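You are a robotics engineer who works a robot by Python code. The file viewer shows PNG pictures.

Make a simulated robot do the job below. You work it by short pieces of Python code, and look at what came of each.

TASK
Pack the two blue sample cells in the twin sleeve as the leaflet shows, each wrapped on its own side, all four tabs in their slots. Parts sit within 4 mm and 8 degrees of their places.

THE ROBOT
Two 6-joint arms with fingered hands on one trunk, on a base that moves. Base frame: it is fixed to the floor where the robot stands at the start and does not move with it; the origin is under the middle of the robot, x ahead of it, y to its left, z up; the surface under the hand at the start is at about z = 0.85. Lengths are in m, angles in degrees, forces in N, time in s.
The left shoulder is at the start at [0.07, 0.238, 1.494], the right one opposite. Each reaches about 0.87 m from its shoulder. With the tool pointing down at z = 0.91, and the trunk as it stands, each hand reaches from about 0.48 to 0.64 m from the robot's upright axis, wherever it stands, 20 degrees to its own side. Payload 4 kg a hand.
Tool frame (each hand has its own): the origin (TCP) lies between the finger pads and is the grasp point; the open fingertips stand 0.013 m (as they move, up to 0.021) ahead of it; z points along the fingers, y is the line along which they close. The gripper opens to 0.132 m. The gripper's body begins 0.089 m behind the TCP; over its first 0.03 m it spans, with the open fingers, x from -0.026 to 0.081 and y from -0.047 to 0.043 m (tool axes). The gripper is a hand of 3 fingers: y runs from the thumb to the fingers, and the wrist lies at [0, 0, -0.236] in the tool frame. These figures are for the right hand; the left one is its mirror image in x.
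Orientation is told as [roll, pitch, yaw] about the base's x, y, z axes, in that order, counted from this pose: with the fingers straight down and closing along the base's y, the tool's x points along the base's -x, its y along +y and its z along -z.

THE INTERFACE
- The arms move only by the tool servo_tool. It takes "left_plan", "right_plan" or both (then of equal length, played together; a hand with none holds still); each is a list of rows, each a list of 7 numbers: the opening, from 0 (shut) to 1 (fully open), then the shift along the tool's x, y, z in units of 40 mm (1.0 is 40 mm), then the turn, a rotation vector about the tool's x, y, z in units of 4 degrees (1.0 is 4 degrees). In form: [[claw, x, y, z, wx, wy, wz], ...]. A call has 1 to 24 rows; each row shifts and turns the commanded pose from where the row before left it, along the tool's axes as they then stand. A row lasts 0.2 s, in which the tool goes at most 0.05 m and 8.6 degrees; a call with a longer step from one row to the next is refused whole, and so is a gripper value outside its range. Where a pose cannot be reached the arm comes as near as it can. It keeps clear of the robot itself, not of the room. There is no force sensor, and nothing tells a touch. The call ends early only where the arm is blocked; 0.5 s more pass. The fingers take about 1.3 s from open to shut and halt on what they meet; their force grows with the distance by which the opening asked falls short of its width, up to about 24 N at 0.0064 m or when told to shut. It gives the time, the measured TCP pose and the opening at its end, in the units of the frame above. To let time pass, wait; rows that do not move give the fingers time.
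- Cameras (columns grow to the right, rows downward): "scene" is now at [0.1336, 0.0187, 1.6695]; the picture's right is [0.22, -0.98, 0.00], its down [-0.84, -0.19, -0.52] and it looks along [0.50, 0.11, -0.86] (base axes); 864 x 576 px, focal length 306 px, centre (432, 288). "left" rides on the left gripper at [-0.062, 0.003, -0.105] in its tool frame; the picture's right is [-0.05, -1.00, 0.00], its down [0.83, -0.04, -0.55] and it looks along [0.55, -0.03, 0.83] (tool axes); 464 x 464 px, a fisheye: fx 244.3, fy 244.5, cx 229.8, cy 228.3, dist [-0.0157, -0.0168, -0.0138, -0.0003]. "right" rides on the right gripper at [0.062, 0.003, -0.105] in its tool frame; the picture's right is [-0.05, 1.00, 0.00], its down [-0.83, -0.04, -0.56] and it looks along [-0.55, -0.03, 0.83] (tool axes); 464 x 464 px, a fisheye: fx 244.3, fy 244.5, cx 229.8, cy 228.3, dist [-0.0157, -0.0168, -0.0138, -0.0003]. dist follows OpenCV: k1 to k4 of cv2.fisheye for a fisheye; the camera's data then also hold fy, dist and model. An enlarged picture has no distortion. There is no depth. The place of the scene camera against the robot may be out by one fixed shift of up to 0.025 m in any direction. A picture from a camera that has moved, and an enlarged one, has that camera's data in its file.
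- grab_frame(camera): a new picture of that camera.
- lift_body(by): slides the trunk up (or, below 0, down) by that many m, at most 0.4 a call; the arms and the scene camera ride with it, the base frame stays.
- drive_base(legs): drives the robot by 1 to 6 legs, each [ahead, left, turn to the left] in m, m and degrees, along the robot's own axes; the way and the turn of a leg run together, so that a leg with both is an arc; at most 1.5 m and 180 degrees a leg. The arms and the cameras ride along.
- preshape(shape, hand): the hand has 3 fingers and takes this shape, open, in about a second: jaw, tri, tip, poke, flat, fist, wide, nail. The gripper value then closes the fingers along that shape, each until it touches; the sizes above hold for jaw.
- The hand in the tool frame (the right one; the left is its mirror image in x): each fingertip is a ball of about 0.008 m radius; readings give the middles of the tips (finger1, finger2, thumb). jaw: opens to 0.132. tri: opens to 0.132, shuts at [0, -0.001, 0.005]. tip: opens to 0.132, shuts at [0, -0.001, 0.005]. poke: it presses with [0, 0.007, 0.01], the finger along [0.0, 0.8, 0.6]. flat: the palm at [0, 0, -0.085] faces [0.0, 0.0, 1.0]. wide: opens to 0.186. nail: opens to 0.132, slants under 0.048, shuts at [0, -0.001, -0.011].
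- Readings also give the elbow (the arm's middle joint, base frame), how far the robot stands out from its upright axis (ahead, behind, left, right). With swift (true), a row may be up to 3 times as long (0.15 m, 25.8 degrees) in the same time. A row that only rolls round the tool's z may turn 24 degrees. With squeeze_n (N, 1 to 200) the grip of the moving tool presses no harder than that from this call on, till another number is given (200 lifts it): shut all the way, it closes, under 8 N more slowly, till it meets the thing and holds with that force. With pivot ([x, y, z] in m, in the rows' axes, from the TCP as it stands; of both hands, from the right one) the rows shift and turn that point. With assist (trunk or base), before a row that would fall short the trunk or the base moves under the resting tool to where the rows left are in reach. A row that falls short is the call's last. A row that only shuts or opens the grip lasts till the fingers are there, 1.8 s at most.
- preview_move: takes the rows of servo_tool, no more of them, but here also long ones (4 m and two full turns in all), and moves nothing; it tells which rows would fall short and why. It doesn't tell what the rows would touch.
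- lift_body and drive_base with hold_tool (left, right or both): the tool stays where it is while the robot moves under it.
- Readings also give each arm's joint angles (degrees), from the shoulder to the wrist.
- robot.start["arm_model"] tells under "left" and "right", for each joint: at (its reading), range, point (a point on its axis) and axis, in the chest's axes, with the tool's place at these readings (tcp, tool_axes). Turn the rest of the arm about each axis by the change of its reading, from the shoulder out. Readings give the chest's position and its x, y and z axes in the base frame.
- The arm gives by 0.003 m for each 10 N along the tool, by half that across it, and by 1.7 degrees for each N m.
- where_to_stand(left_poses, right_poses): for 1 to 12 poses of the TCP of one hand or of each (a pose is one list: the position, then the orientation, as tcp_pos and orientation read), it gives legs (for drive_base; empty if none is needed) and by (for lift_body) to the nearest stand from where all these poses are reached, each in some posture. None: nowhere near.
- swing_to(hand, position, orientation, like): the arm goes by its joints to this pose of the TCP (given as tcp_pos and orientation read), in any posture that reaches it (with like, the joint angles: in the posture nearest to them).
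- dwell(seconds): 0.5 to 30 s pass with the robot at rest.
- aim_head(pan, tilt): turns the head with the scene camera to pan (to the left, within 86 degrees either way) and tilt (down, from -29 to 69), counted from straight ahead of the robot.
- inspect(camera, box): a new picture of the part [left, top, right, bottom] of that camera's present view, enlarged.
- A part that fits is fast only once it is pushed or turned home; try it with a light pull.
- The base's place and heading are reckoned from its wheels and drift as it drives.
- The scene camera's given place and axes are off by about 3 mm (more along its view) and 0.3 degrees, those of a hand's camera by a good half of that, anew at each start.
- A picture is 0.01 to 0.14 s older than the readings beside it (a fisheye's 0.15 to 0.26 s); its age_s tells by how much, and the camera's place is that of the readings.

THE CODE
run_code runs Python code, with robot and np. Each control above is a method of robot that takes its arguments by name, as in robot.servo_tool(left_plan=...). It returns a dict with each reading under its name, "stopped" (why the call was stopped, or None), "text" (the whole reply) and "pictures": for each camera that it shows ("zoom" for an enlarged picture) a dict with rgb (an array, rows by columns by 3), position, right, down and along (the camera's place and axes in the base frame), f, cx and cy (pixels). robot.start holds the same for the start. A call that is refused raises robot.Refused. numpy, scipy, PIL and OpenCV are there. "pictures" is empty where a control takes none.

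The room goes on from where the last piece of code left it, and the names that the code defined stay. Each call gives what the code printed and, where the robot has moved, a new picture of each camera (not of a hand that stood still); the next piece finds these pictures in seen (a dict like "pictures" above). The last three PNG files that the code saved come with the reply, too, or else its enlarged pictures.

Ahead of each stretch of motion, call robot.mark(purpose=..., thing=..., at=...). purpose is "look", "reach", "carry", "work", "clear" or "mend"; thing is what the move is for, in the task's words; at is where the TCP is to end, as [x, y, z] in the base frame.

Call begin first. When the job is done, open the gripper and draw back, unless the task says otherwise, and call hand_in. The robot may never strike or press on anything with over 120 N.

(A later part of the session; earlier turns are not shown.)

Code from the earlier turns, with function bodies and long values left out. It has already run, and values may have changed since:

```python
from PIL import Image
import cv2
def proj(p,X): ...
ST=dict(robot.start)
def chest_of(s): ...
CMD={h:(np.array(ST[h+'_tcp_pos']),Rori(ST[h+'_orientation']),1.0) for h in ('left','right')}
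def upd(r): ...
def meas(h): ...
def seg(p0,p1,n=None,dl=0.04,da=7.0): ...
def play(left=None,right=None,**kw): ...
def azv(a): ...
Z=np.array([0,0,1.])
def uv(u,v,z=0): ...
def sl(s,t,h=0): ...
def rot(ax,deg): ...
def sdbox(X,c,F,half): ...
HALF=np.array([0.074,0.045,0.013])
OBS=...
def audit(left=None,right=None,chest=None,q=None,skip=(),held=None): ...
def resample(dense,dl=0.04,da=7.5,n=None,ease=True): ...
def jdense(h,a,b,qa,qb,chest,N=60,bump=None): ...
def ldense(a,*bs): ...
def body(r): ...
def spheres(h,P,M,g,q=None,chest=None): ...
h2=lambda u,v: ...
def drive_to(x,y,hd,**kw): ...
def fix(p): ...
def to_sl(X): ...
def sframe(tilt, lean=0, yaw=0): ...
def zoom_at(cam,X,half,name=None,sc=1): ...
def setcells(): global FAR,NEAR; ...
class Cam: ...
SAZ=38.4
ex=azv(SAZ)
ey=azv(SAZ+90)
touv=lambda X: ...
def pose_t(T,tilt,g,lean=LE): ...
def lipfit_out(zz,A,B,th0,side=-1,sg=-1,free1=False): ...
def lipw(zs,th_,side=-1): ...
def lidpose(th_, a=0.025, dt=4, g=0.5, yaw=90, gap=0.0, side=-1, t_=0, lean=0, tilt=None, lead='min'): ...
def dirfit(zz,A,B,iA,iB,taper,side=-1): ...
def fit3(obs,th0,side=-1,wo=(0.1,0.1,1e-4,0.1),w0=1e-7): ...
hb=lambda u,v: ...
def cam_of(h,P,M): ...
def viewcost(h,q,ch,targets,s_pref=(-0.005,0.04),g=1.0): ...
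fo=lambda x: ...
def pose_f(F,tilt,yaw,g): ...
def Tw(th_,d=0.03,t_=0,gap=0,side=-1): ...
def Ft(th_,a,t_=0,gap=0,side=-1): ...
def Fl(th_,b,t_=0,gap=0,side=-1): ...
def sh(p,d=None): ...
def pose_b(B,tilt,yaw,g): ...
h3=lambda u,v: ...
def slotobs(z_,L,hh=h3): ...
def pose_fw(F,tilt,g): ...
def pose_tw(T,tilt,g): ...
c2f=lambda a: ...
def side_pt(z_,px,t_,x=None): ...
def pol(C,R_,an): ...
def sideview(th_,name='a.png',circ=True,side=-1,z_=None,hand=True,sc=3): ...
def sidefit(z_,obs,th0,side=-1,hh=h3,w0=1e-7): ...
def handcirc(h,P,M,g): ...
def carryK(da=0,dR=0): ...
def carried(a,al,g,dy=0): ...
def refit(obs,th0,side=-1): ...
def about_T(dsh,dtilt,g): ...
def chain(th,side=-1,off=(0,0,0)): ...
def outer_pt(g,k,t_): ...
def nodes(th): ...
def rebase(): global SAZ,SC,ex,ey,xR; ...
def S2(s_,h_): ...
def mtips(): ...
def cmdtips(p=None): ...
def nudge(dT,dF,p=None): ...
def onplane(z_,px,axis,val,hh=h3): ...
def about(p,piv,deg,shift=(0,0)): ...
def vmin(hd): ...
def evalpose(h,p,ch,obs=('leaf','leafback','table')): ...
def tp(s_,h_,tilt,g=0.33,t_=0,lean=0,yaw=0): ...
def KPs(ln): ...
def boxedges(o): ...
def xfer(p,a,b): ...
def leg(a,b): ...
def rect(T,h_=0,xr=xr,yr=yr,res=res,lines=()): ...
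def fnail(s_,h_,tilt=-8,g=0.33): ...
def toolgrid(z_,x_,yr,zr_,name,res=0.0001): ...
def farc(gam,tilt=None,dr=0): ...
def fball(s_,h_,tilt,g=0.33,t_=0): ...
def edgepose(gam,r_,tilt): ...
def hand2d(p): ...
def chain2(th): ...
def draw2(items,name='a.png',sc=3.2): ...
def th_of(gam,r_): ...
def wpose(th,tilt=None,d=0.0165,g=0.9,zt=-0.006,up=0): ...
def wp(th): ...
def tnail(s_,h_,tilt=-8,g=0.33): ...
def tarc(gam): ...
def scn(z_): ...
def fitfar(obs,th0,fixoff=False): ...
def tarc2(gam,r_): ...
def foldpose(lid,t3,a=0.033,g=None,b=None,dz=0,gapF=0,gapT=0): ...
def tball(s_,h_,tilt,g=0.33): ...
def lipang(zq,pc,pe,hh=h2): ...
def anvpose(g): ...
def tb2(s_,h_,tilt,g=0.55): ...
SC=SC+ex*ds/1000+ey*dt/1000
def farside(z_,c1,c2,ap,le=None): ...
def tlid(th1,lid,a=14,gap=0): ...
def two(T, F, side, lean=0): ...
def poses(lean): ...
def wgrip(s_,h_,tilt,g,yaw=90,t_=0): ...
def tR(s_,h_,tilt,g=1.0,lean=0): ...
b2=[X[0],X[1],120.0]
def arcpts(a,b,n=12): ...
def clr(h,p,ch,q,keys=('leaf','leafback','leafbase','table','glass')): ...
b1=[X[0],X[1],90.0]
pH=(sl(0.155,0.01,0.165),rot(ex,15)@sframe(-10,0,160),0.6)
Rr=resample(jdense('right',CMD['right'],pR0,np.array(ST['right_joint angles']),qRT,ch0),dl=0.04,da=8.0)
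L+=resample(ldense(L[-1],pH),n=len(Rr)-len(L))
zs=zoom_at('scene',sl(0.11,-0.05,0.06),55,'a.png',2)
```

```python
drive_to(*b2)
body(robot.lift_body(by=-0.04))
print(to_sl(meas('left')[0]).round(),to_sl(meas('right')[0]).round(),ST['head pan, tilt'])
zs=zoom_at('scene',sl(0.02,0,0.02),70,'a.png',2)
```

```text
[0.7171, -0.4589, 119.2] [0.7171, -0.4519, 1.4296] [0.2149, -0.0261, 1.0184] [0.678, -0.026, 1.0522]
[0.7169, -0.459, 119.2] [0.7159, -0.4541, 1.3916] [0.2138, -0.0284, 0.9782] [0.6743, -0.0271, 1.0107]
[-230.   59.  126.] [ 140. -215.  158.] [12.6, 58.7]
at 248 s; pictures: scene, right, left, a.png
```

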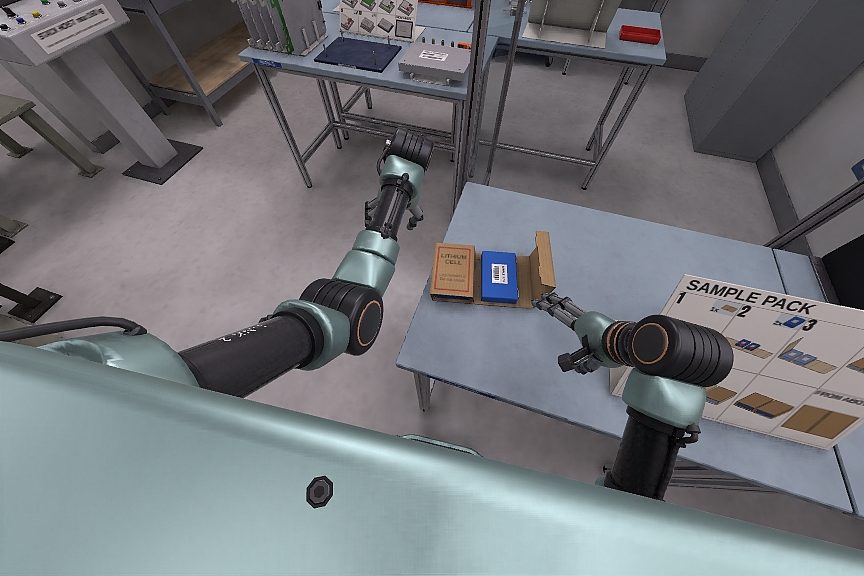

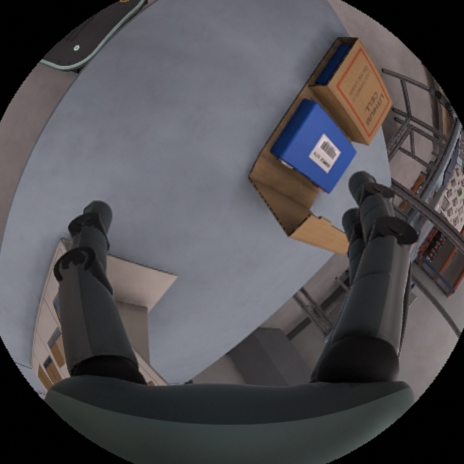

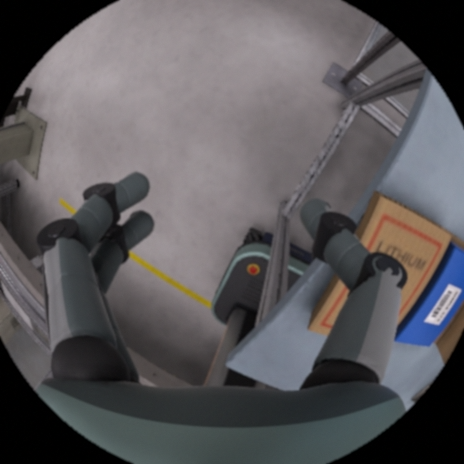

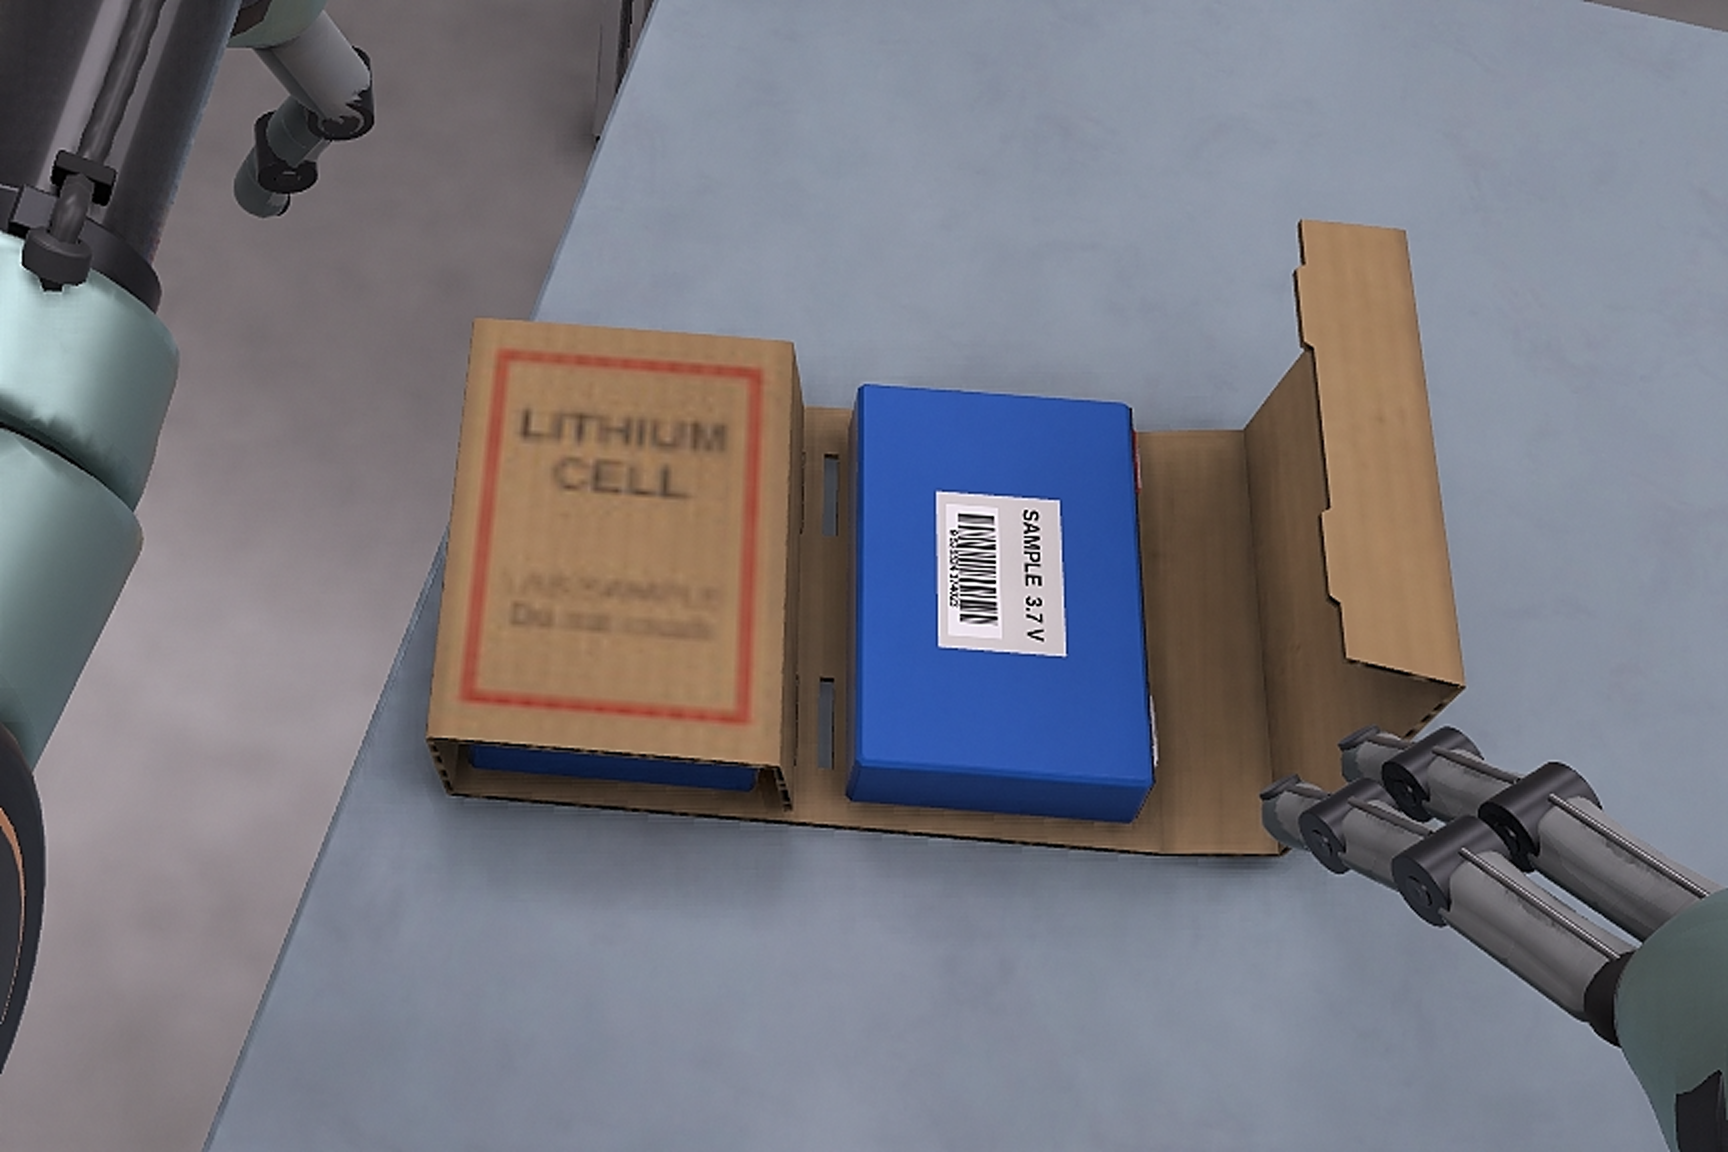

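```python
zg=zoom_at('scene',sl(0.0,0,0.01),36,'a.png',2)
zr=Cam('right').at(sl(0.02,-0.02,0.01),75,'b.png',2)
zl=Cam('left').at(sl(-0.06,0.0,0.03),85,'c.png',2)
```

```text
at 248 s; pictures: a.png, b.png, c.png
```

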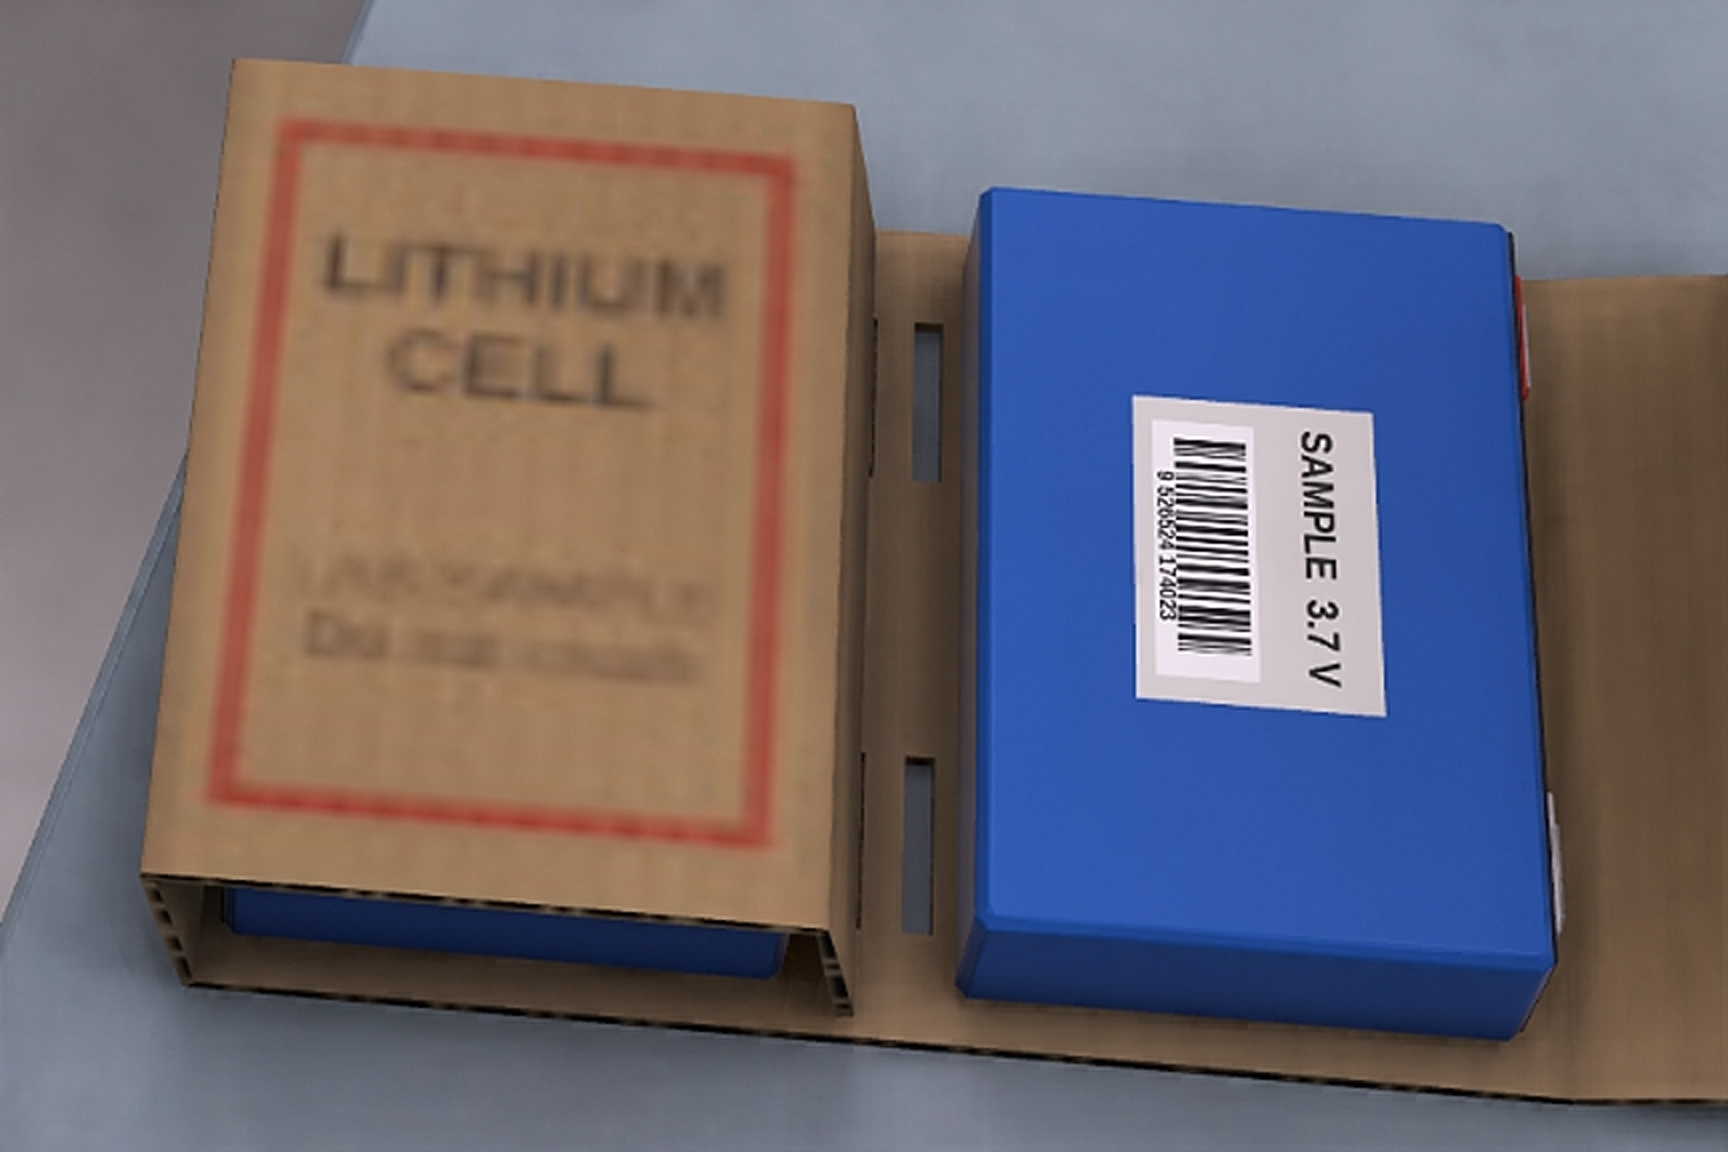

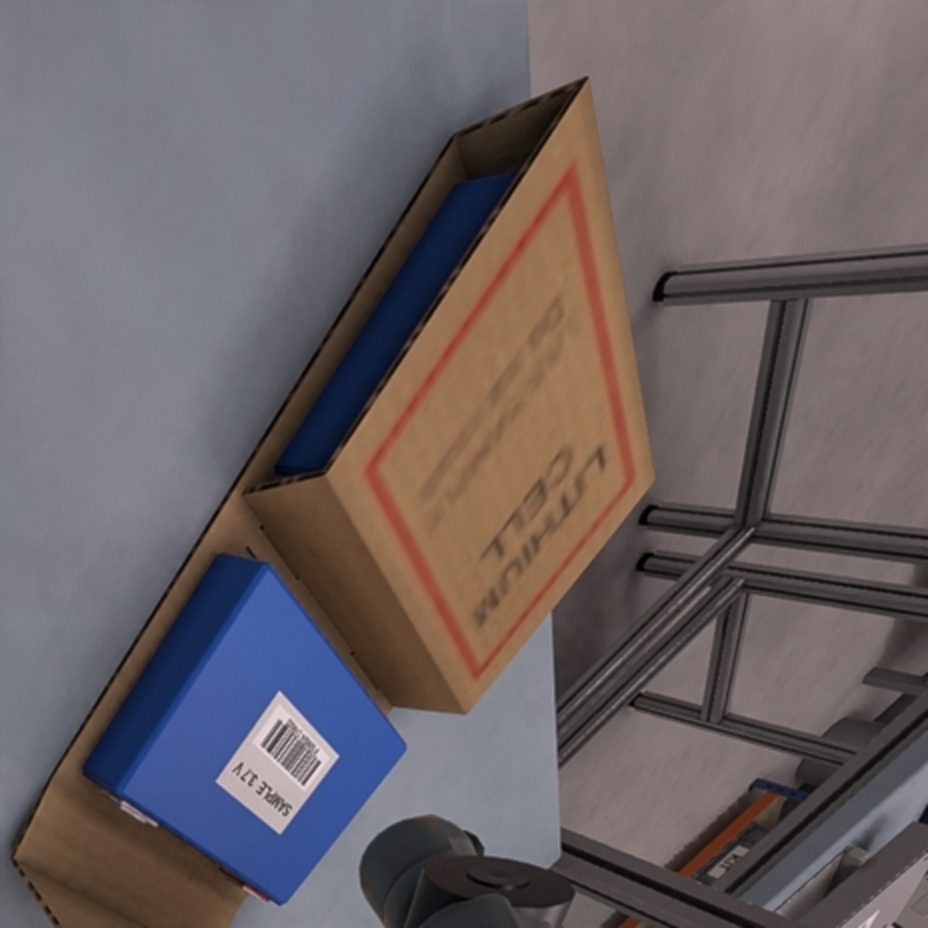

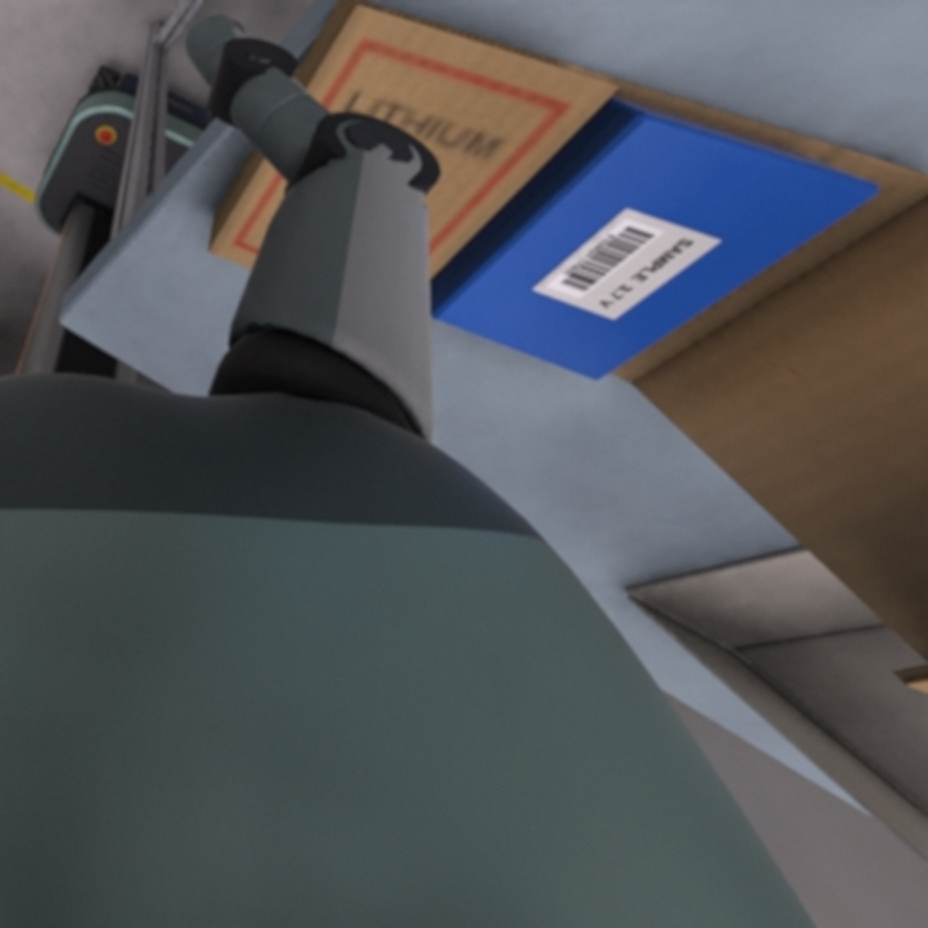

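```python
def show(z_,pxs,h_,nm):
    A=np.array([onplane(z_,p,'h',h_,h2) for p in pxs]); print(nm,A[:,:2].tolist(),'mean',A[:,:2].mean(0).round(1)); return A
A=show(zg,[(915,324),(943,325),(912,481),(941,483),(905,757),(935,759),(901,933),(932,935)],0,'slots')
show(zg,[(1133,395),(1373,413),(1386,717),(1136,698)],0.0265,'label S')
show(zr,[(281,692),(335,757),(277,834),(216,773)],0.0265,'label R')
show(zl,[(628,209),(722,241),(614,319),(532,289)],0.0265,'label L')
show(zg,[(233,59),(854,105),(828,931),(141,873)],0.0351,'lid S')
show(zr,[(655,478),(468,714),(327,473),(587,76)],0.0351,'lid R')
show(zl,[(358,5),(617,88),(210,250)],0.0351,'lid L')
show(zg,[(190,989),(1575,1103)],-0.003,'edge S')
show(zg,[(986,188),(1504,226),(1552,958),(978,917)],0.0265,'cell S')
```

```text
slots [[8.7, 63.9], [13.6, 64.1], [8.5, 29.9], [13.6, 29.9], [8.0, -26.7], [13.1, -26.6], [7.8, -60.8], [12.9, -60.7]] mean [10.8  1.6]
label S [[42.4, 32.2], [82.7, 32.1], [82.6, -28.7], [42.2, -28.6]] mean [62.5  1.8]
label R [[35.4, -28.7], [37.3, 28.0], [76.7, 27.6], [72.9, -33.1]] mean [55.6 -1.5]
label L [[37.3, 31.1], [77.3, 30.7], [76.5, -29.4], [36.1, -29.3]] mean [56.8  0.8]
lid S [[-114.9, 84.3], [-6.6, 83.7], [-7.7, -81.7], [-115.6, -80.8]] mean [-61.2   1.4]
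lid R [[-117.4, 80.2], [-12.1, 80.4], [-14.0, -82.8], [-119.1, -82.4]] mean [-65.6  -1.1]
lid L [[-121.3, 85.1], [-14.3, 83.1], [-122.8, -76.7]] mean [-86.1  30.5]
edge S [[-107.8, -80.0], [117.2, -81.0]] mean [  4.7 -80.5]
cell S [[17.5, 74.4], [106.8, 74.0], [107.0, -71.5], [16.8, -72.1]] mean [62.   1.2]
at 248 s; pictures: none, as the robot has not moved
```

```python
SC=SC-ex*0.001-ey*0.0003
SAZ-=0.3; ex=azv(SAZ); ey=azv(SAZ+90); setcells()
def scn(z_):
    q=dict(z_); q['position']=np.array(z_['position'])-ex*0.0059-ey*0.0019; return q
print(HALF)
za=zoom_at('scene',sl(0.06,-0.07,0.01),17,'a.png',2)
zb=zoom_at('scene',sl(-0.055,-0.07,0.01),17,'b.png',2)
```

```text
[0.074 0.045 0.013]
at 248 s; pictures: a.png, b.png
```

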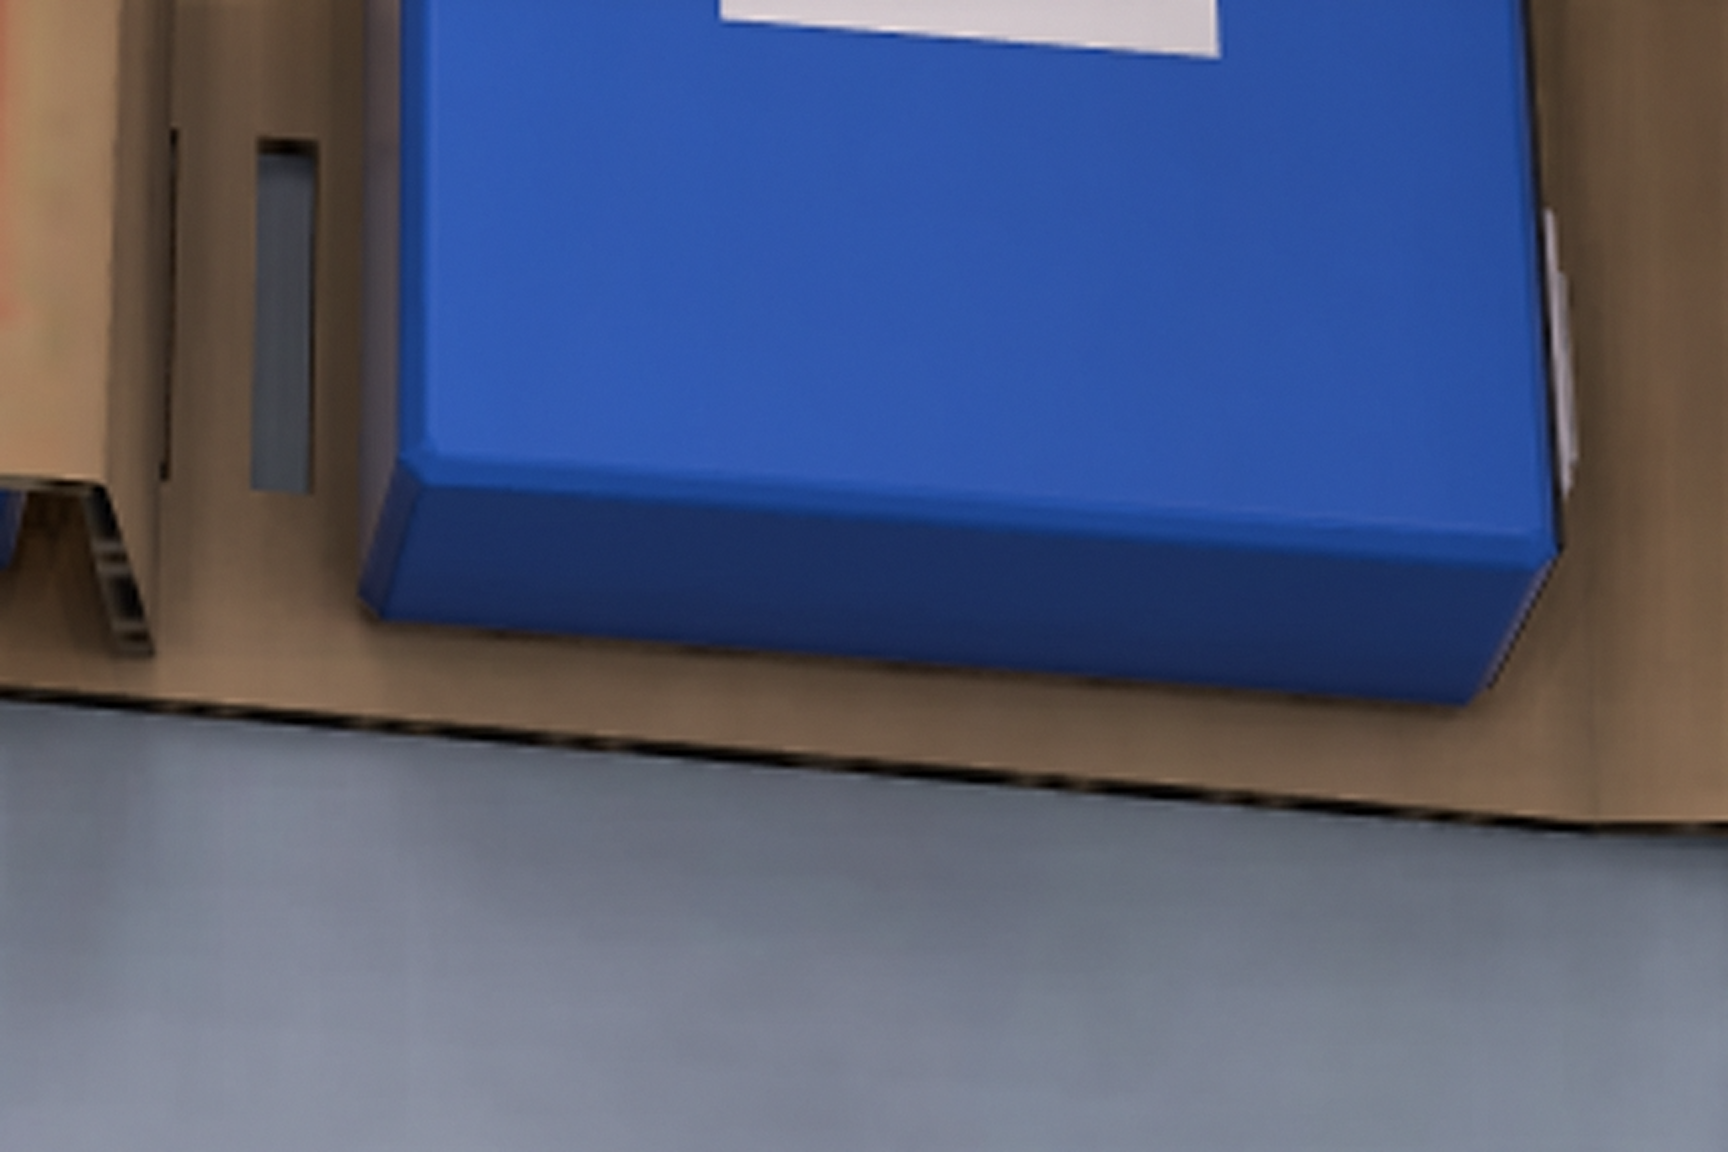

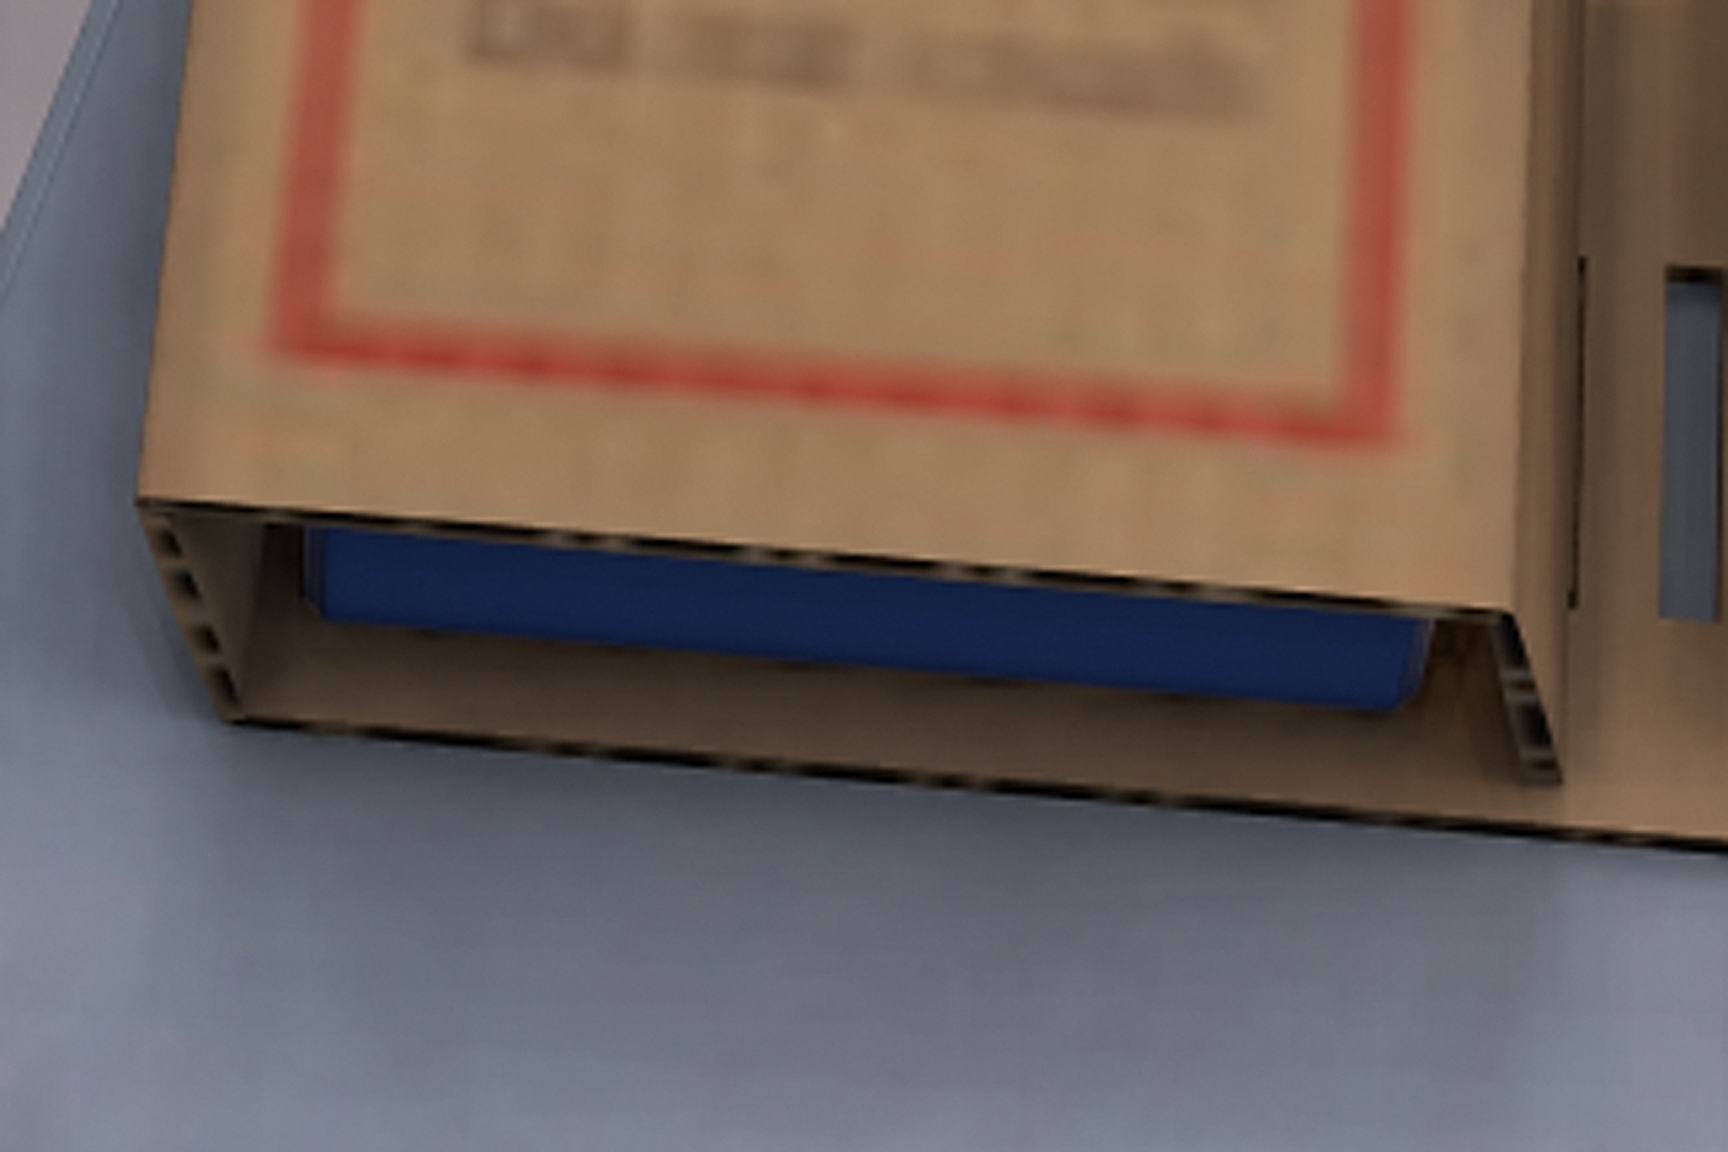

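```python
show(scn(za),[(251,490),(312,494),(172,130),(168,480)],0,'slots')
show(scn(za),[(360,595),(1492,687),(380,619),(1468,707)],0.002,'far cell')
show(scn(za),[(1598,819),(0,688)],0,'edge/crease')
show(scn(zb),[(303,598),(1421,690),(323,620),(1398,712)],0.002,'near cell')
show(scn(zb),[(245,713),(1727,838),(1660,619),(1577,607)],0,'edge')
print([onplane(scn(zb),p,'t',tt,h2).tolist() for p,tt in [((232,716),-0.082),((143,503),-0.082),((1503,617),-0.082),((1542,783),-0.0795)]])
```

```text
slots [[3.4, -62.4], [8.4, -62.3], [-3.9, -28.2], [-3.5, -62.1]] mean [  1.1 -53.7]
far cell [[12.1, -72.5], [103.5, -72.4], [13.8, -74.6], [101.5, -74.4]] mean [ 57.7 -73.5]
edge/crease [[112.0, -82.6], [-16.6, -82.8]] mean [ 47.7 -82.7]
near cell [[-107.7, -72.2], [-16.1, -72.1], [-105.9, -74.1], [-17.9, -74.4]] mean [-61.9 -73.2]
edge [[-111.6, -82.2], [9.2, -82.4], [3.4, -62.5], [-3.4, -62.0]] mean [-25.6 -72.3]
[[-112.6, -82.0, -1.1], [-119.7, -82.0, 32.5], [-12.5, -82.0, 32.1], [-6.0, -79.5, 1.4]]
at 248 s; pictures: none, as the robot has not moved
```

```python
def tR(s_,h_,tilt,g=0.9,lean=0,t_=0):
    M=sframe(tilt,0,180); M=rot(-M[:,1],lean)@M
    return (sl(s_/1000,t_/1000,h_/1000)-M@np.array([0,-(g*0.066+0.009),0.004]),M,g)
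ch=chest_of(ST)
GL=wgrip(-36,26.5,32,1.0); GLa=(GL[0]-GL[1][:,2]*0.06,GL[1],1.0)
cl=(CMD['left'][0],CMD['left'][1],1.0)
dL=ldense(cl,GLa,GL)
Ra=tR(222,70,-33); Rb=tR(184,13,-35)
qa=evalpose('right',Ra,ch); print(qa)
dR=jdense('right',CMD['right'],Ra,np.array(ST['right_joint angles']),qa[1],ch)+seg(Ra,Rb,n=20)
nL,nR=len(resample(dL,da=8)),len(resample(dR,da=8)); n=max(nL,nR); print(nL,nR)
L=resample(dL,n=n,da=8); Rr=resample(dR,n=n,da=8)
OBS['flapF']=(sl(0.152,0,0.055),np.array([ey,-ex,Z]).T,np.array([0.082,0.02,0.06]))
OBS['packN']=(sl(-0.064,0,0.017),np.array([ey,-ex,Z]).T,np.array([0.082,0.058,0.019]))
audit(left=L,right=Rr)
for p in L[::2]+[L[-1]]: print([to_sl(p[0]+p[1]@np.array(k)).round().tolist() for k in ([0.012,0.101,-0.012],[-0.012,0.101,-0.012],[0,-0.102,-0.012])])
for p in Rr[::2]+[Rr[-1]]: print('R',[to_sl(p[0]+p[1]@np.array(k)).round().tolist() for k in ([0,p[2]*.066+.008,0.005],[0,-p[2]*.066-.009,0.004])])
```

```text
(np.float64(6.250760156752297), array([ 44.1994,   6.069 ,   0.    ,  46.7991,  36.8583, -97.159 ,
       -98.9027]), np.float64(0.015626900391880742))
16 10
left 16 rows; unreachable 0 margin 3.8 maxstep 9.0 end q [ 33.  -9.   0.  49.  24. -76.   7.]
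  clear {'table': 0.002, 'glass': 0.31, 'leaf': 0.363, 'leafback': 0.401, 'leafbase': 0.354, 'cellN': -0.014, 'cellF': 0.024, 'flapF': 0.141, 'packN': -0.023}
right 16 rows; unreachable 0 margin 6.1 maxstep 10.0 end q [  46.    3.    0.   33.   36.  -86. -104.]
  clear {'table': 0.008, 'glass': 0.256, 'leaf': 0.014, 'leafback': 0.1, 'leafbase': 0.141, 'cellN': 0.1, 'cellF': 0.056, 'flapF': 0.003, 'packN': 0.087}
  arm-arm 0.086 at row 15
[[-316.0, 28.0, 156.0], [-319.0, 51.0, 161.0], [-122.0, 69.0, 112.0]]
[[-298.0, 44.0, 140.0], [-294.0, 67.0, 145.0], [-97.0, 33.0, 110.0]]
[[-272.0, 62.0, 125.0], [-263.0, 83.0, 131.0], [-79.0, -2.0, 108.0]]
[[-239.0, 78.0, 110.0], [-225.0, 96.0, 117.0], [-69.0, -34.0, 105.0]]
[[-199.0, 91.0, 97.0], [-181.0, 105.0, 106.0], [-64.0, -62.0, 100.0]]
[[-153.0, 100.0, 85.0], [-133.0, 108.0, 96.0], [-64.0, -83.0, 93.0]]
[[-104.0, 102.0, 76.0], [-83.0, 105.0, 88.0], [-67.0, -98.0, 84.0]]
[[-57.0, 101.0, 38.0], [-37.0, 101.0, 51.0], [-47.0, -102.0, 44.0]]
[[-47.0, 101.0, 21.0], [-26.0, 101.0, 34.0], [-37.0, -102.0, 27.0]]
R [[95.0, -153.0, 180.0], [182.0, -255.0, 115.0]]
R [[79.0, -126.0, 151.0], [181.0, -213.0, 91.0]]
R [[69.0, -99.0, 128.0], [182.0, -169.0, 71.0]]
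R [[66.0, -72.0, 111.0], [187.0, -124.0, 55.0]]
R [[72.0, -46.0, 106.0], [196.0, -78.0, 48.0]]
R [[88.0, -19.0, 116.0], [210.0, -33.0, 52.0]]
R [[104.0, 0.0, 138.0], [218.0, -0.0, 64.0]]
R [[79.0, -0.0, 100.0], [191.0, -0.0, 23.0]]
R [[72.0, 0.0, 90.0], [184.0, 0.0, 13.0]]
at 248 s; pictures: none, as the robot has not moved
```

```python
ps=fix(robot.grab_frame(camera='scene')['pictures']['scene'])
c,Rm,hf=OBS['leaf']
cs=[c+Rm@(np.array([a,b,0])*hf) for a in(-1,1) for b in(-1,1)]
for X in cs: print(touv(X),round(X[2],3),proj(scn(ps),X)[0].round())
z=zoom_at('scene',uv(0.78,-0.22,1.0),110,'a.png',2)
im=cv2.resize(z['rgb'],None,fx=2,fy=2)
for X in cs:
    p=proj(scn(z),X)[0]*2; cv2.circle(im,(int(p[0]),int(p[1])),8,(255,0,0),2)
Image.fromarray(im).save('a.png')
for tl in (-35,-30,-27):
    for s_ in (184,158):
        p=tR(s_,11,tl); print(tl,s_,clr('right',p,ch,qa[1])[0]['leaf'])
```

```text
(0.771, -0.329) 0.853 [606. 398.]
(0.761, -0.173) 1.116 [678. 274.]
(1.2, -0.302) 0.853 [829. 456.]
(1.19, -0.146) 1.116 [982. 336.]
-35 184 0.02
-35 158 0.039
-30 184 0.036
-30 158 0.056
-27 184 0.046
-27 158 0.066
at 248 s; pictures: a.png
```

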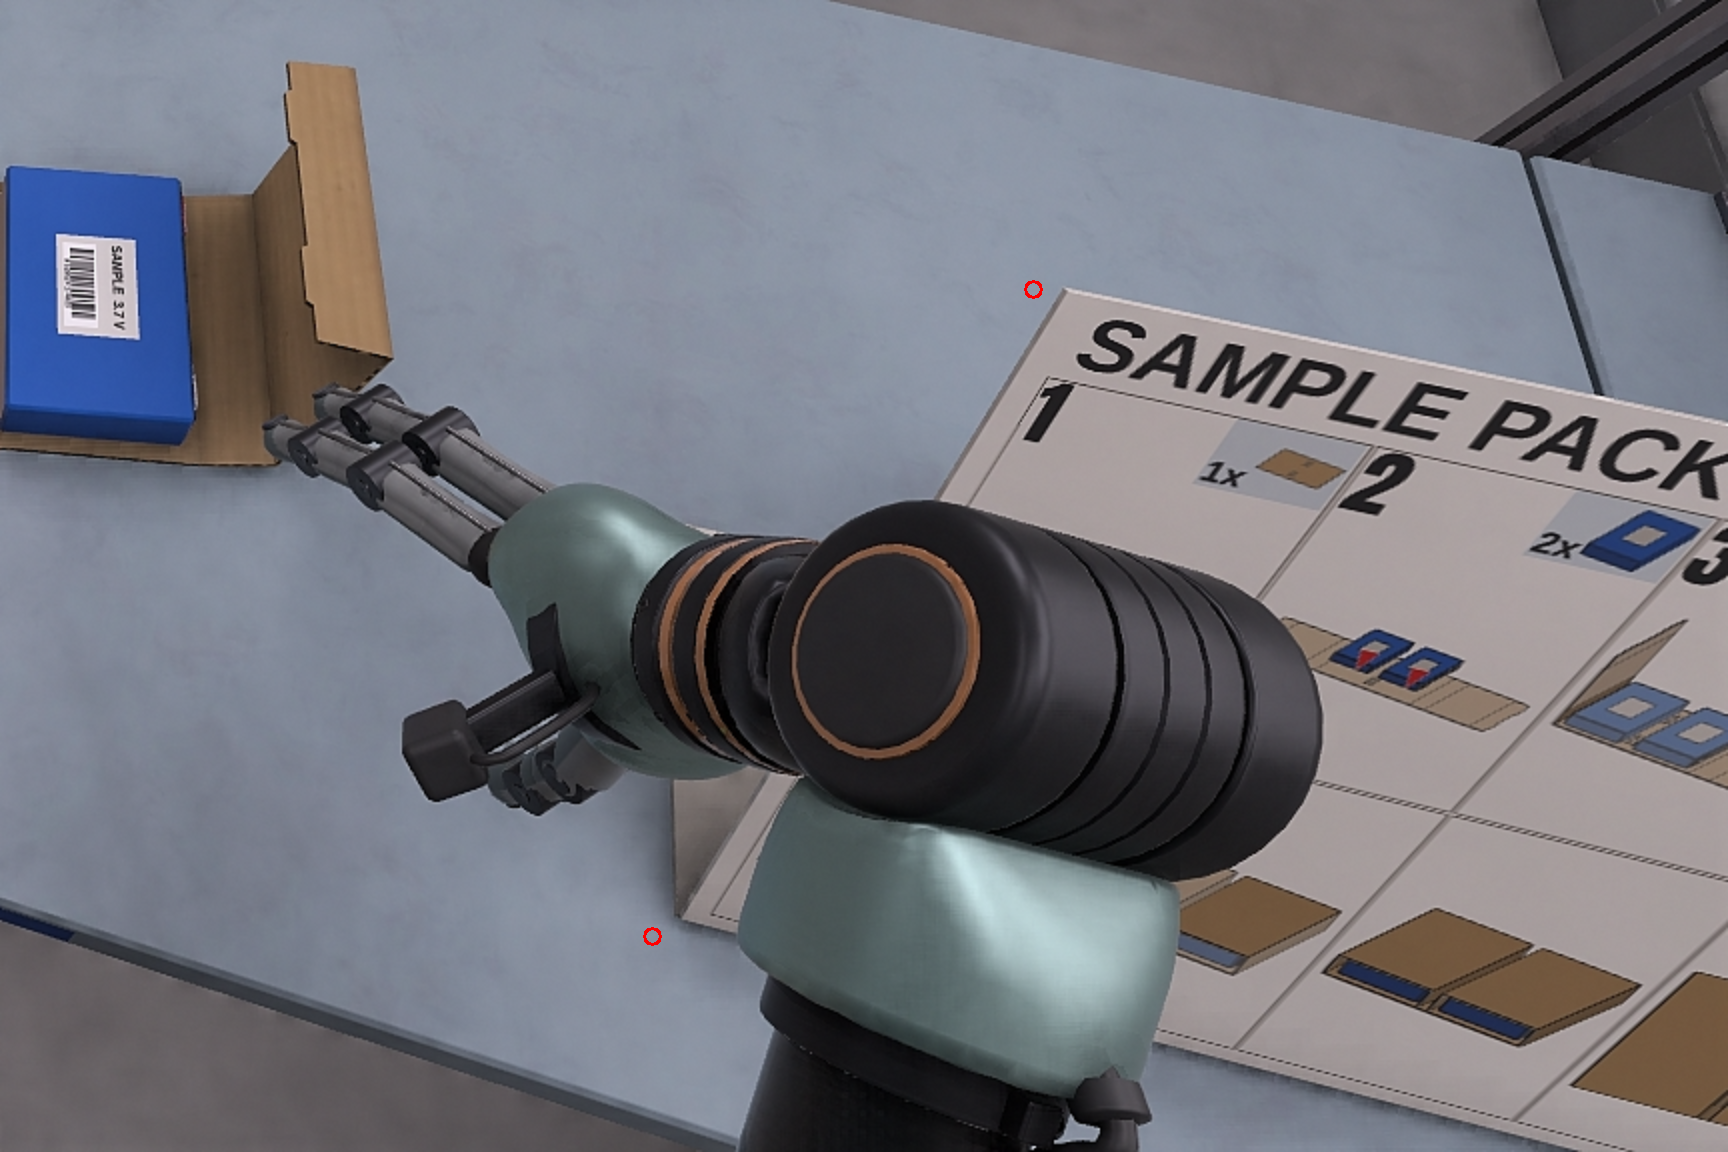

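```python
Ra=tR(214,72,-24); Rb=tR(182,13,-30)
qa=evalpose('right',Ra,ch)
dR=jdense('right',CMD['right'],Ra,np.array(ST['right_joint angles']),qa[1],ch)+seg(Ra,Rb,n=20)
Rr=resample(dR,n=16,da=8)
audit(right=Rr)
for p in Rr[::2]+[Rr[-1]]: print('R',[to_sl(p[0]+p[1]@np.array(k)).round().tolist() for k in ([0,p[2]*.066+.008,0.005],[0,-p[2]*.066-.009,0.004])])
print(min((sdbox(spheres('right',*p)[0],*OBS['flapF'])-spheres('right',*p)[1]).min() for p in Rr[:-3]))
```

```text
right 16 rows; unreachable 0 margin 5.7 maxstep 8.0 end q [  44.    1.    0.   38.   30.  -87. -101.]
  clear {'table': 0.008, 'glass': 0.266, 'leaf': 0.037, 'leafback': 0.119, 'leafbase': 0.144, 'cellN': 0.087, 'cellF': 0.046, 'flapF': 0.001, 'packN': 0.075}
  arm-arm 0.223 at row 15
R [[96.0, -153.0, 180.0], [183.0, -255.0, 115.0]]
R [[82.0, -123.0, 152.0], [183.0, -211.0, 93.0]]
R [[72.0, -94.0, 129.0], [186.0, -166.0, 75.0]]
R [[68.0, -67.0, 112.0], [190.0, -121.0, 62.0]]
R [[70.0, -41.0, 105.0], [197.0, -77.0, 56.0]]
R [[77.0, -17.0, 109.0], [205.0, -34.0, 59.0]]
R [[88.0, 0.0, 124.0], [212.0, 0.0, 69.0]]
R [[69.0, 0.0, 89.0], [188.0, 0.0, 24.0]]
R [[64.0, 0.0, 80.0], [182.0, -0.0, 13.0]]
0.015397045683474869
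at 248 s; pictures: none, as the robot has not moved
```

```python
robot.mark(purpose='reach',thing='twin sleeve: left hand to hold it, right thumb to the far wall',at=GL[0].tolist())
upd(robot.preshape(shape='wide',hand='left')); CMD['left']=(CMD['left'][0],CMD['left'][1],1.0)
print(ST['left_fingertips'])
GLs=(GL[0]-GL[1][:,2]*0.0,GL[1],1.0)
L=resample(ldense(CMD['left'],GLa,GLs),n=16,da=8)
play(left=L,right=Rr)
def tips(h):
    Pm,Mm=meas(h); print(h,'tips',[to_sl(Pm+Mm@np.array(t_)).round(1).tolist() for t_ in ST[h+'_fingertips']],'cmd-meas',(((CMD[h][0]-Pm)@np.array([ex,ey,Z]).T)*1000).round(1))
tips('left'); tips('right')
zs=zoom_at('scene',sl(0.03,0,0.04),62,'a.png',2)
```

```text
[[-0.0123, 0.0998, -0.0106], [0.0125, 0.1008, -0.0113], [-0.0008, -0.0992, -0.0122]]
left at [0.4079 0.0419 0.8694] err mm [-0.8 -1.3 -0.1] deg [ 0.4 -0.1 -0.1] grip 0.1851 t 253.1
right at [0.5337 0.1346 0.9044] err mm [ 0.2 -0.5  1.4] deg [-0.2 -0.2  0.2] grip 0.1189 t 253.1
left tips [[-27.4, 99.7, 34.8], [-49.4, 102.3, 23.0], [-40.0, -103.3, 30.3]] cmd-meas [1.4 0.6 0.1]
right tips [[64.3, -13.2, 81.8], [64.5, 10.5, 81.0], [181.6, -0.5, 14.3]] cmd-meas [ 0.1  0.5 -1.4]
at 253 s; pictures: scene, right, left, a.png
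```

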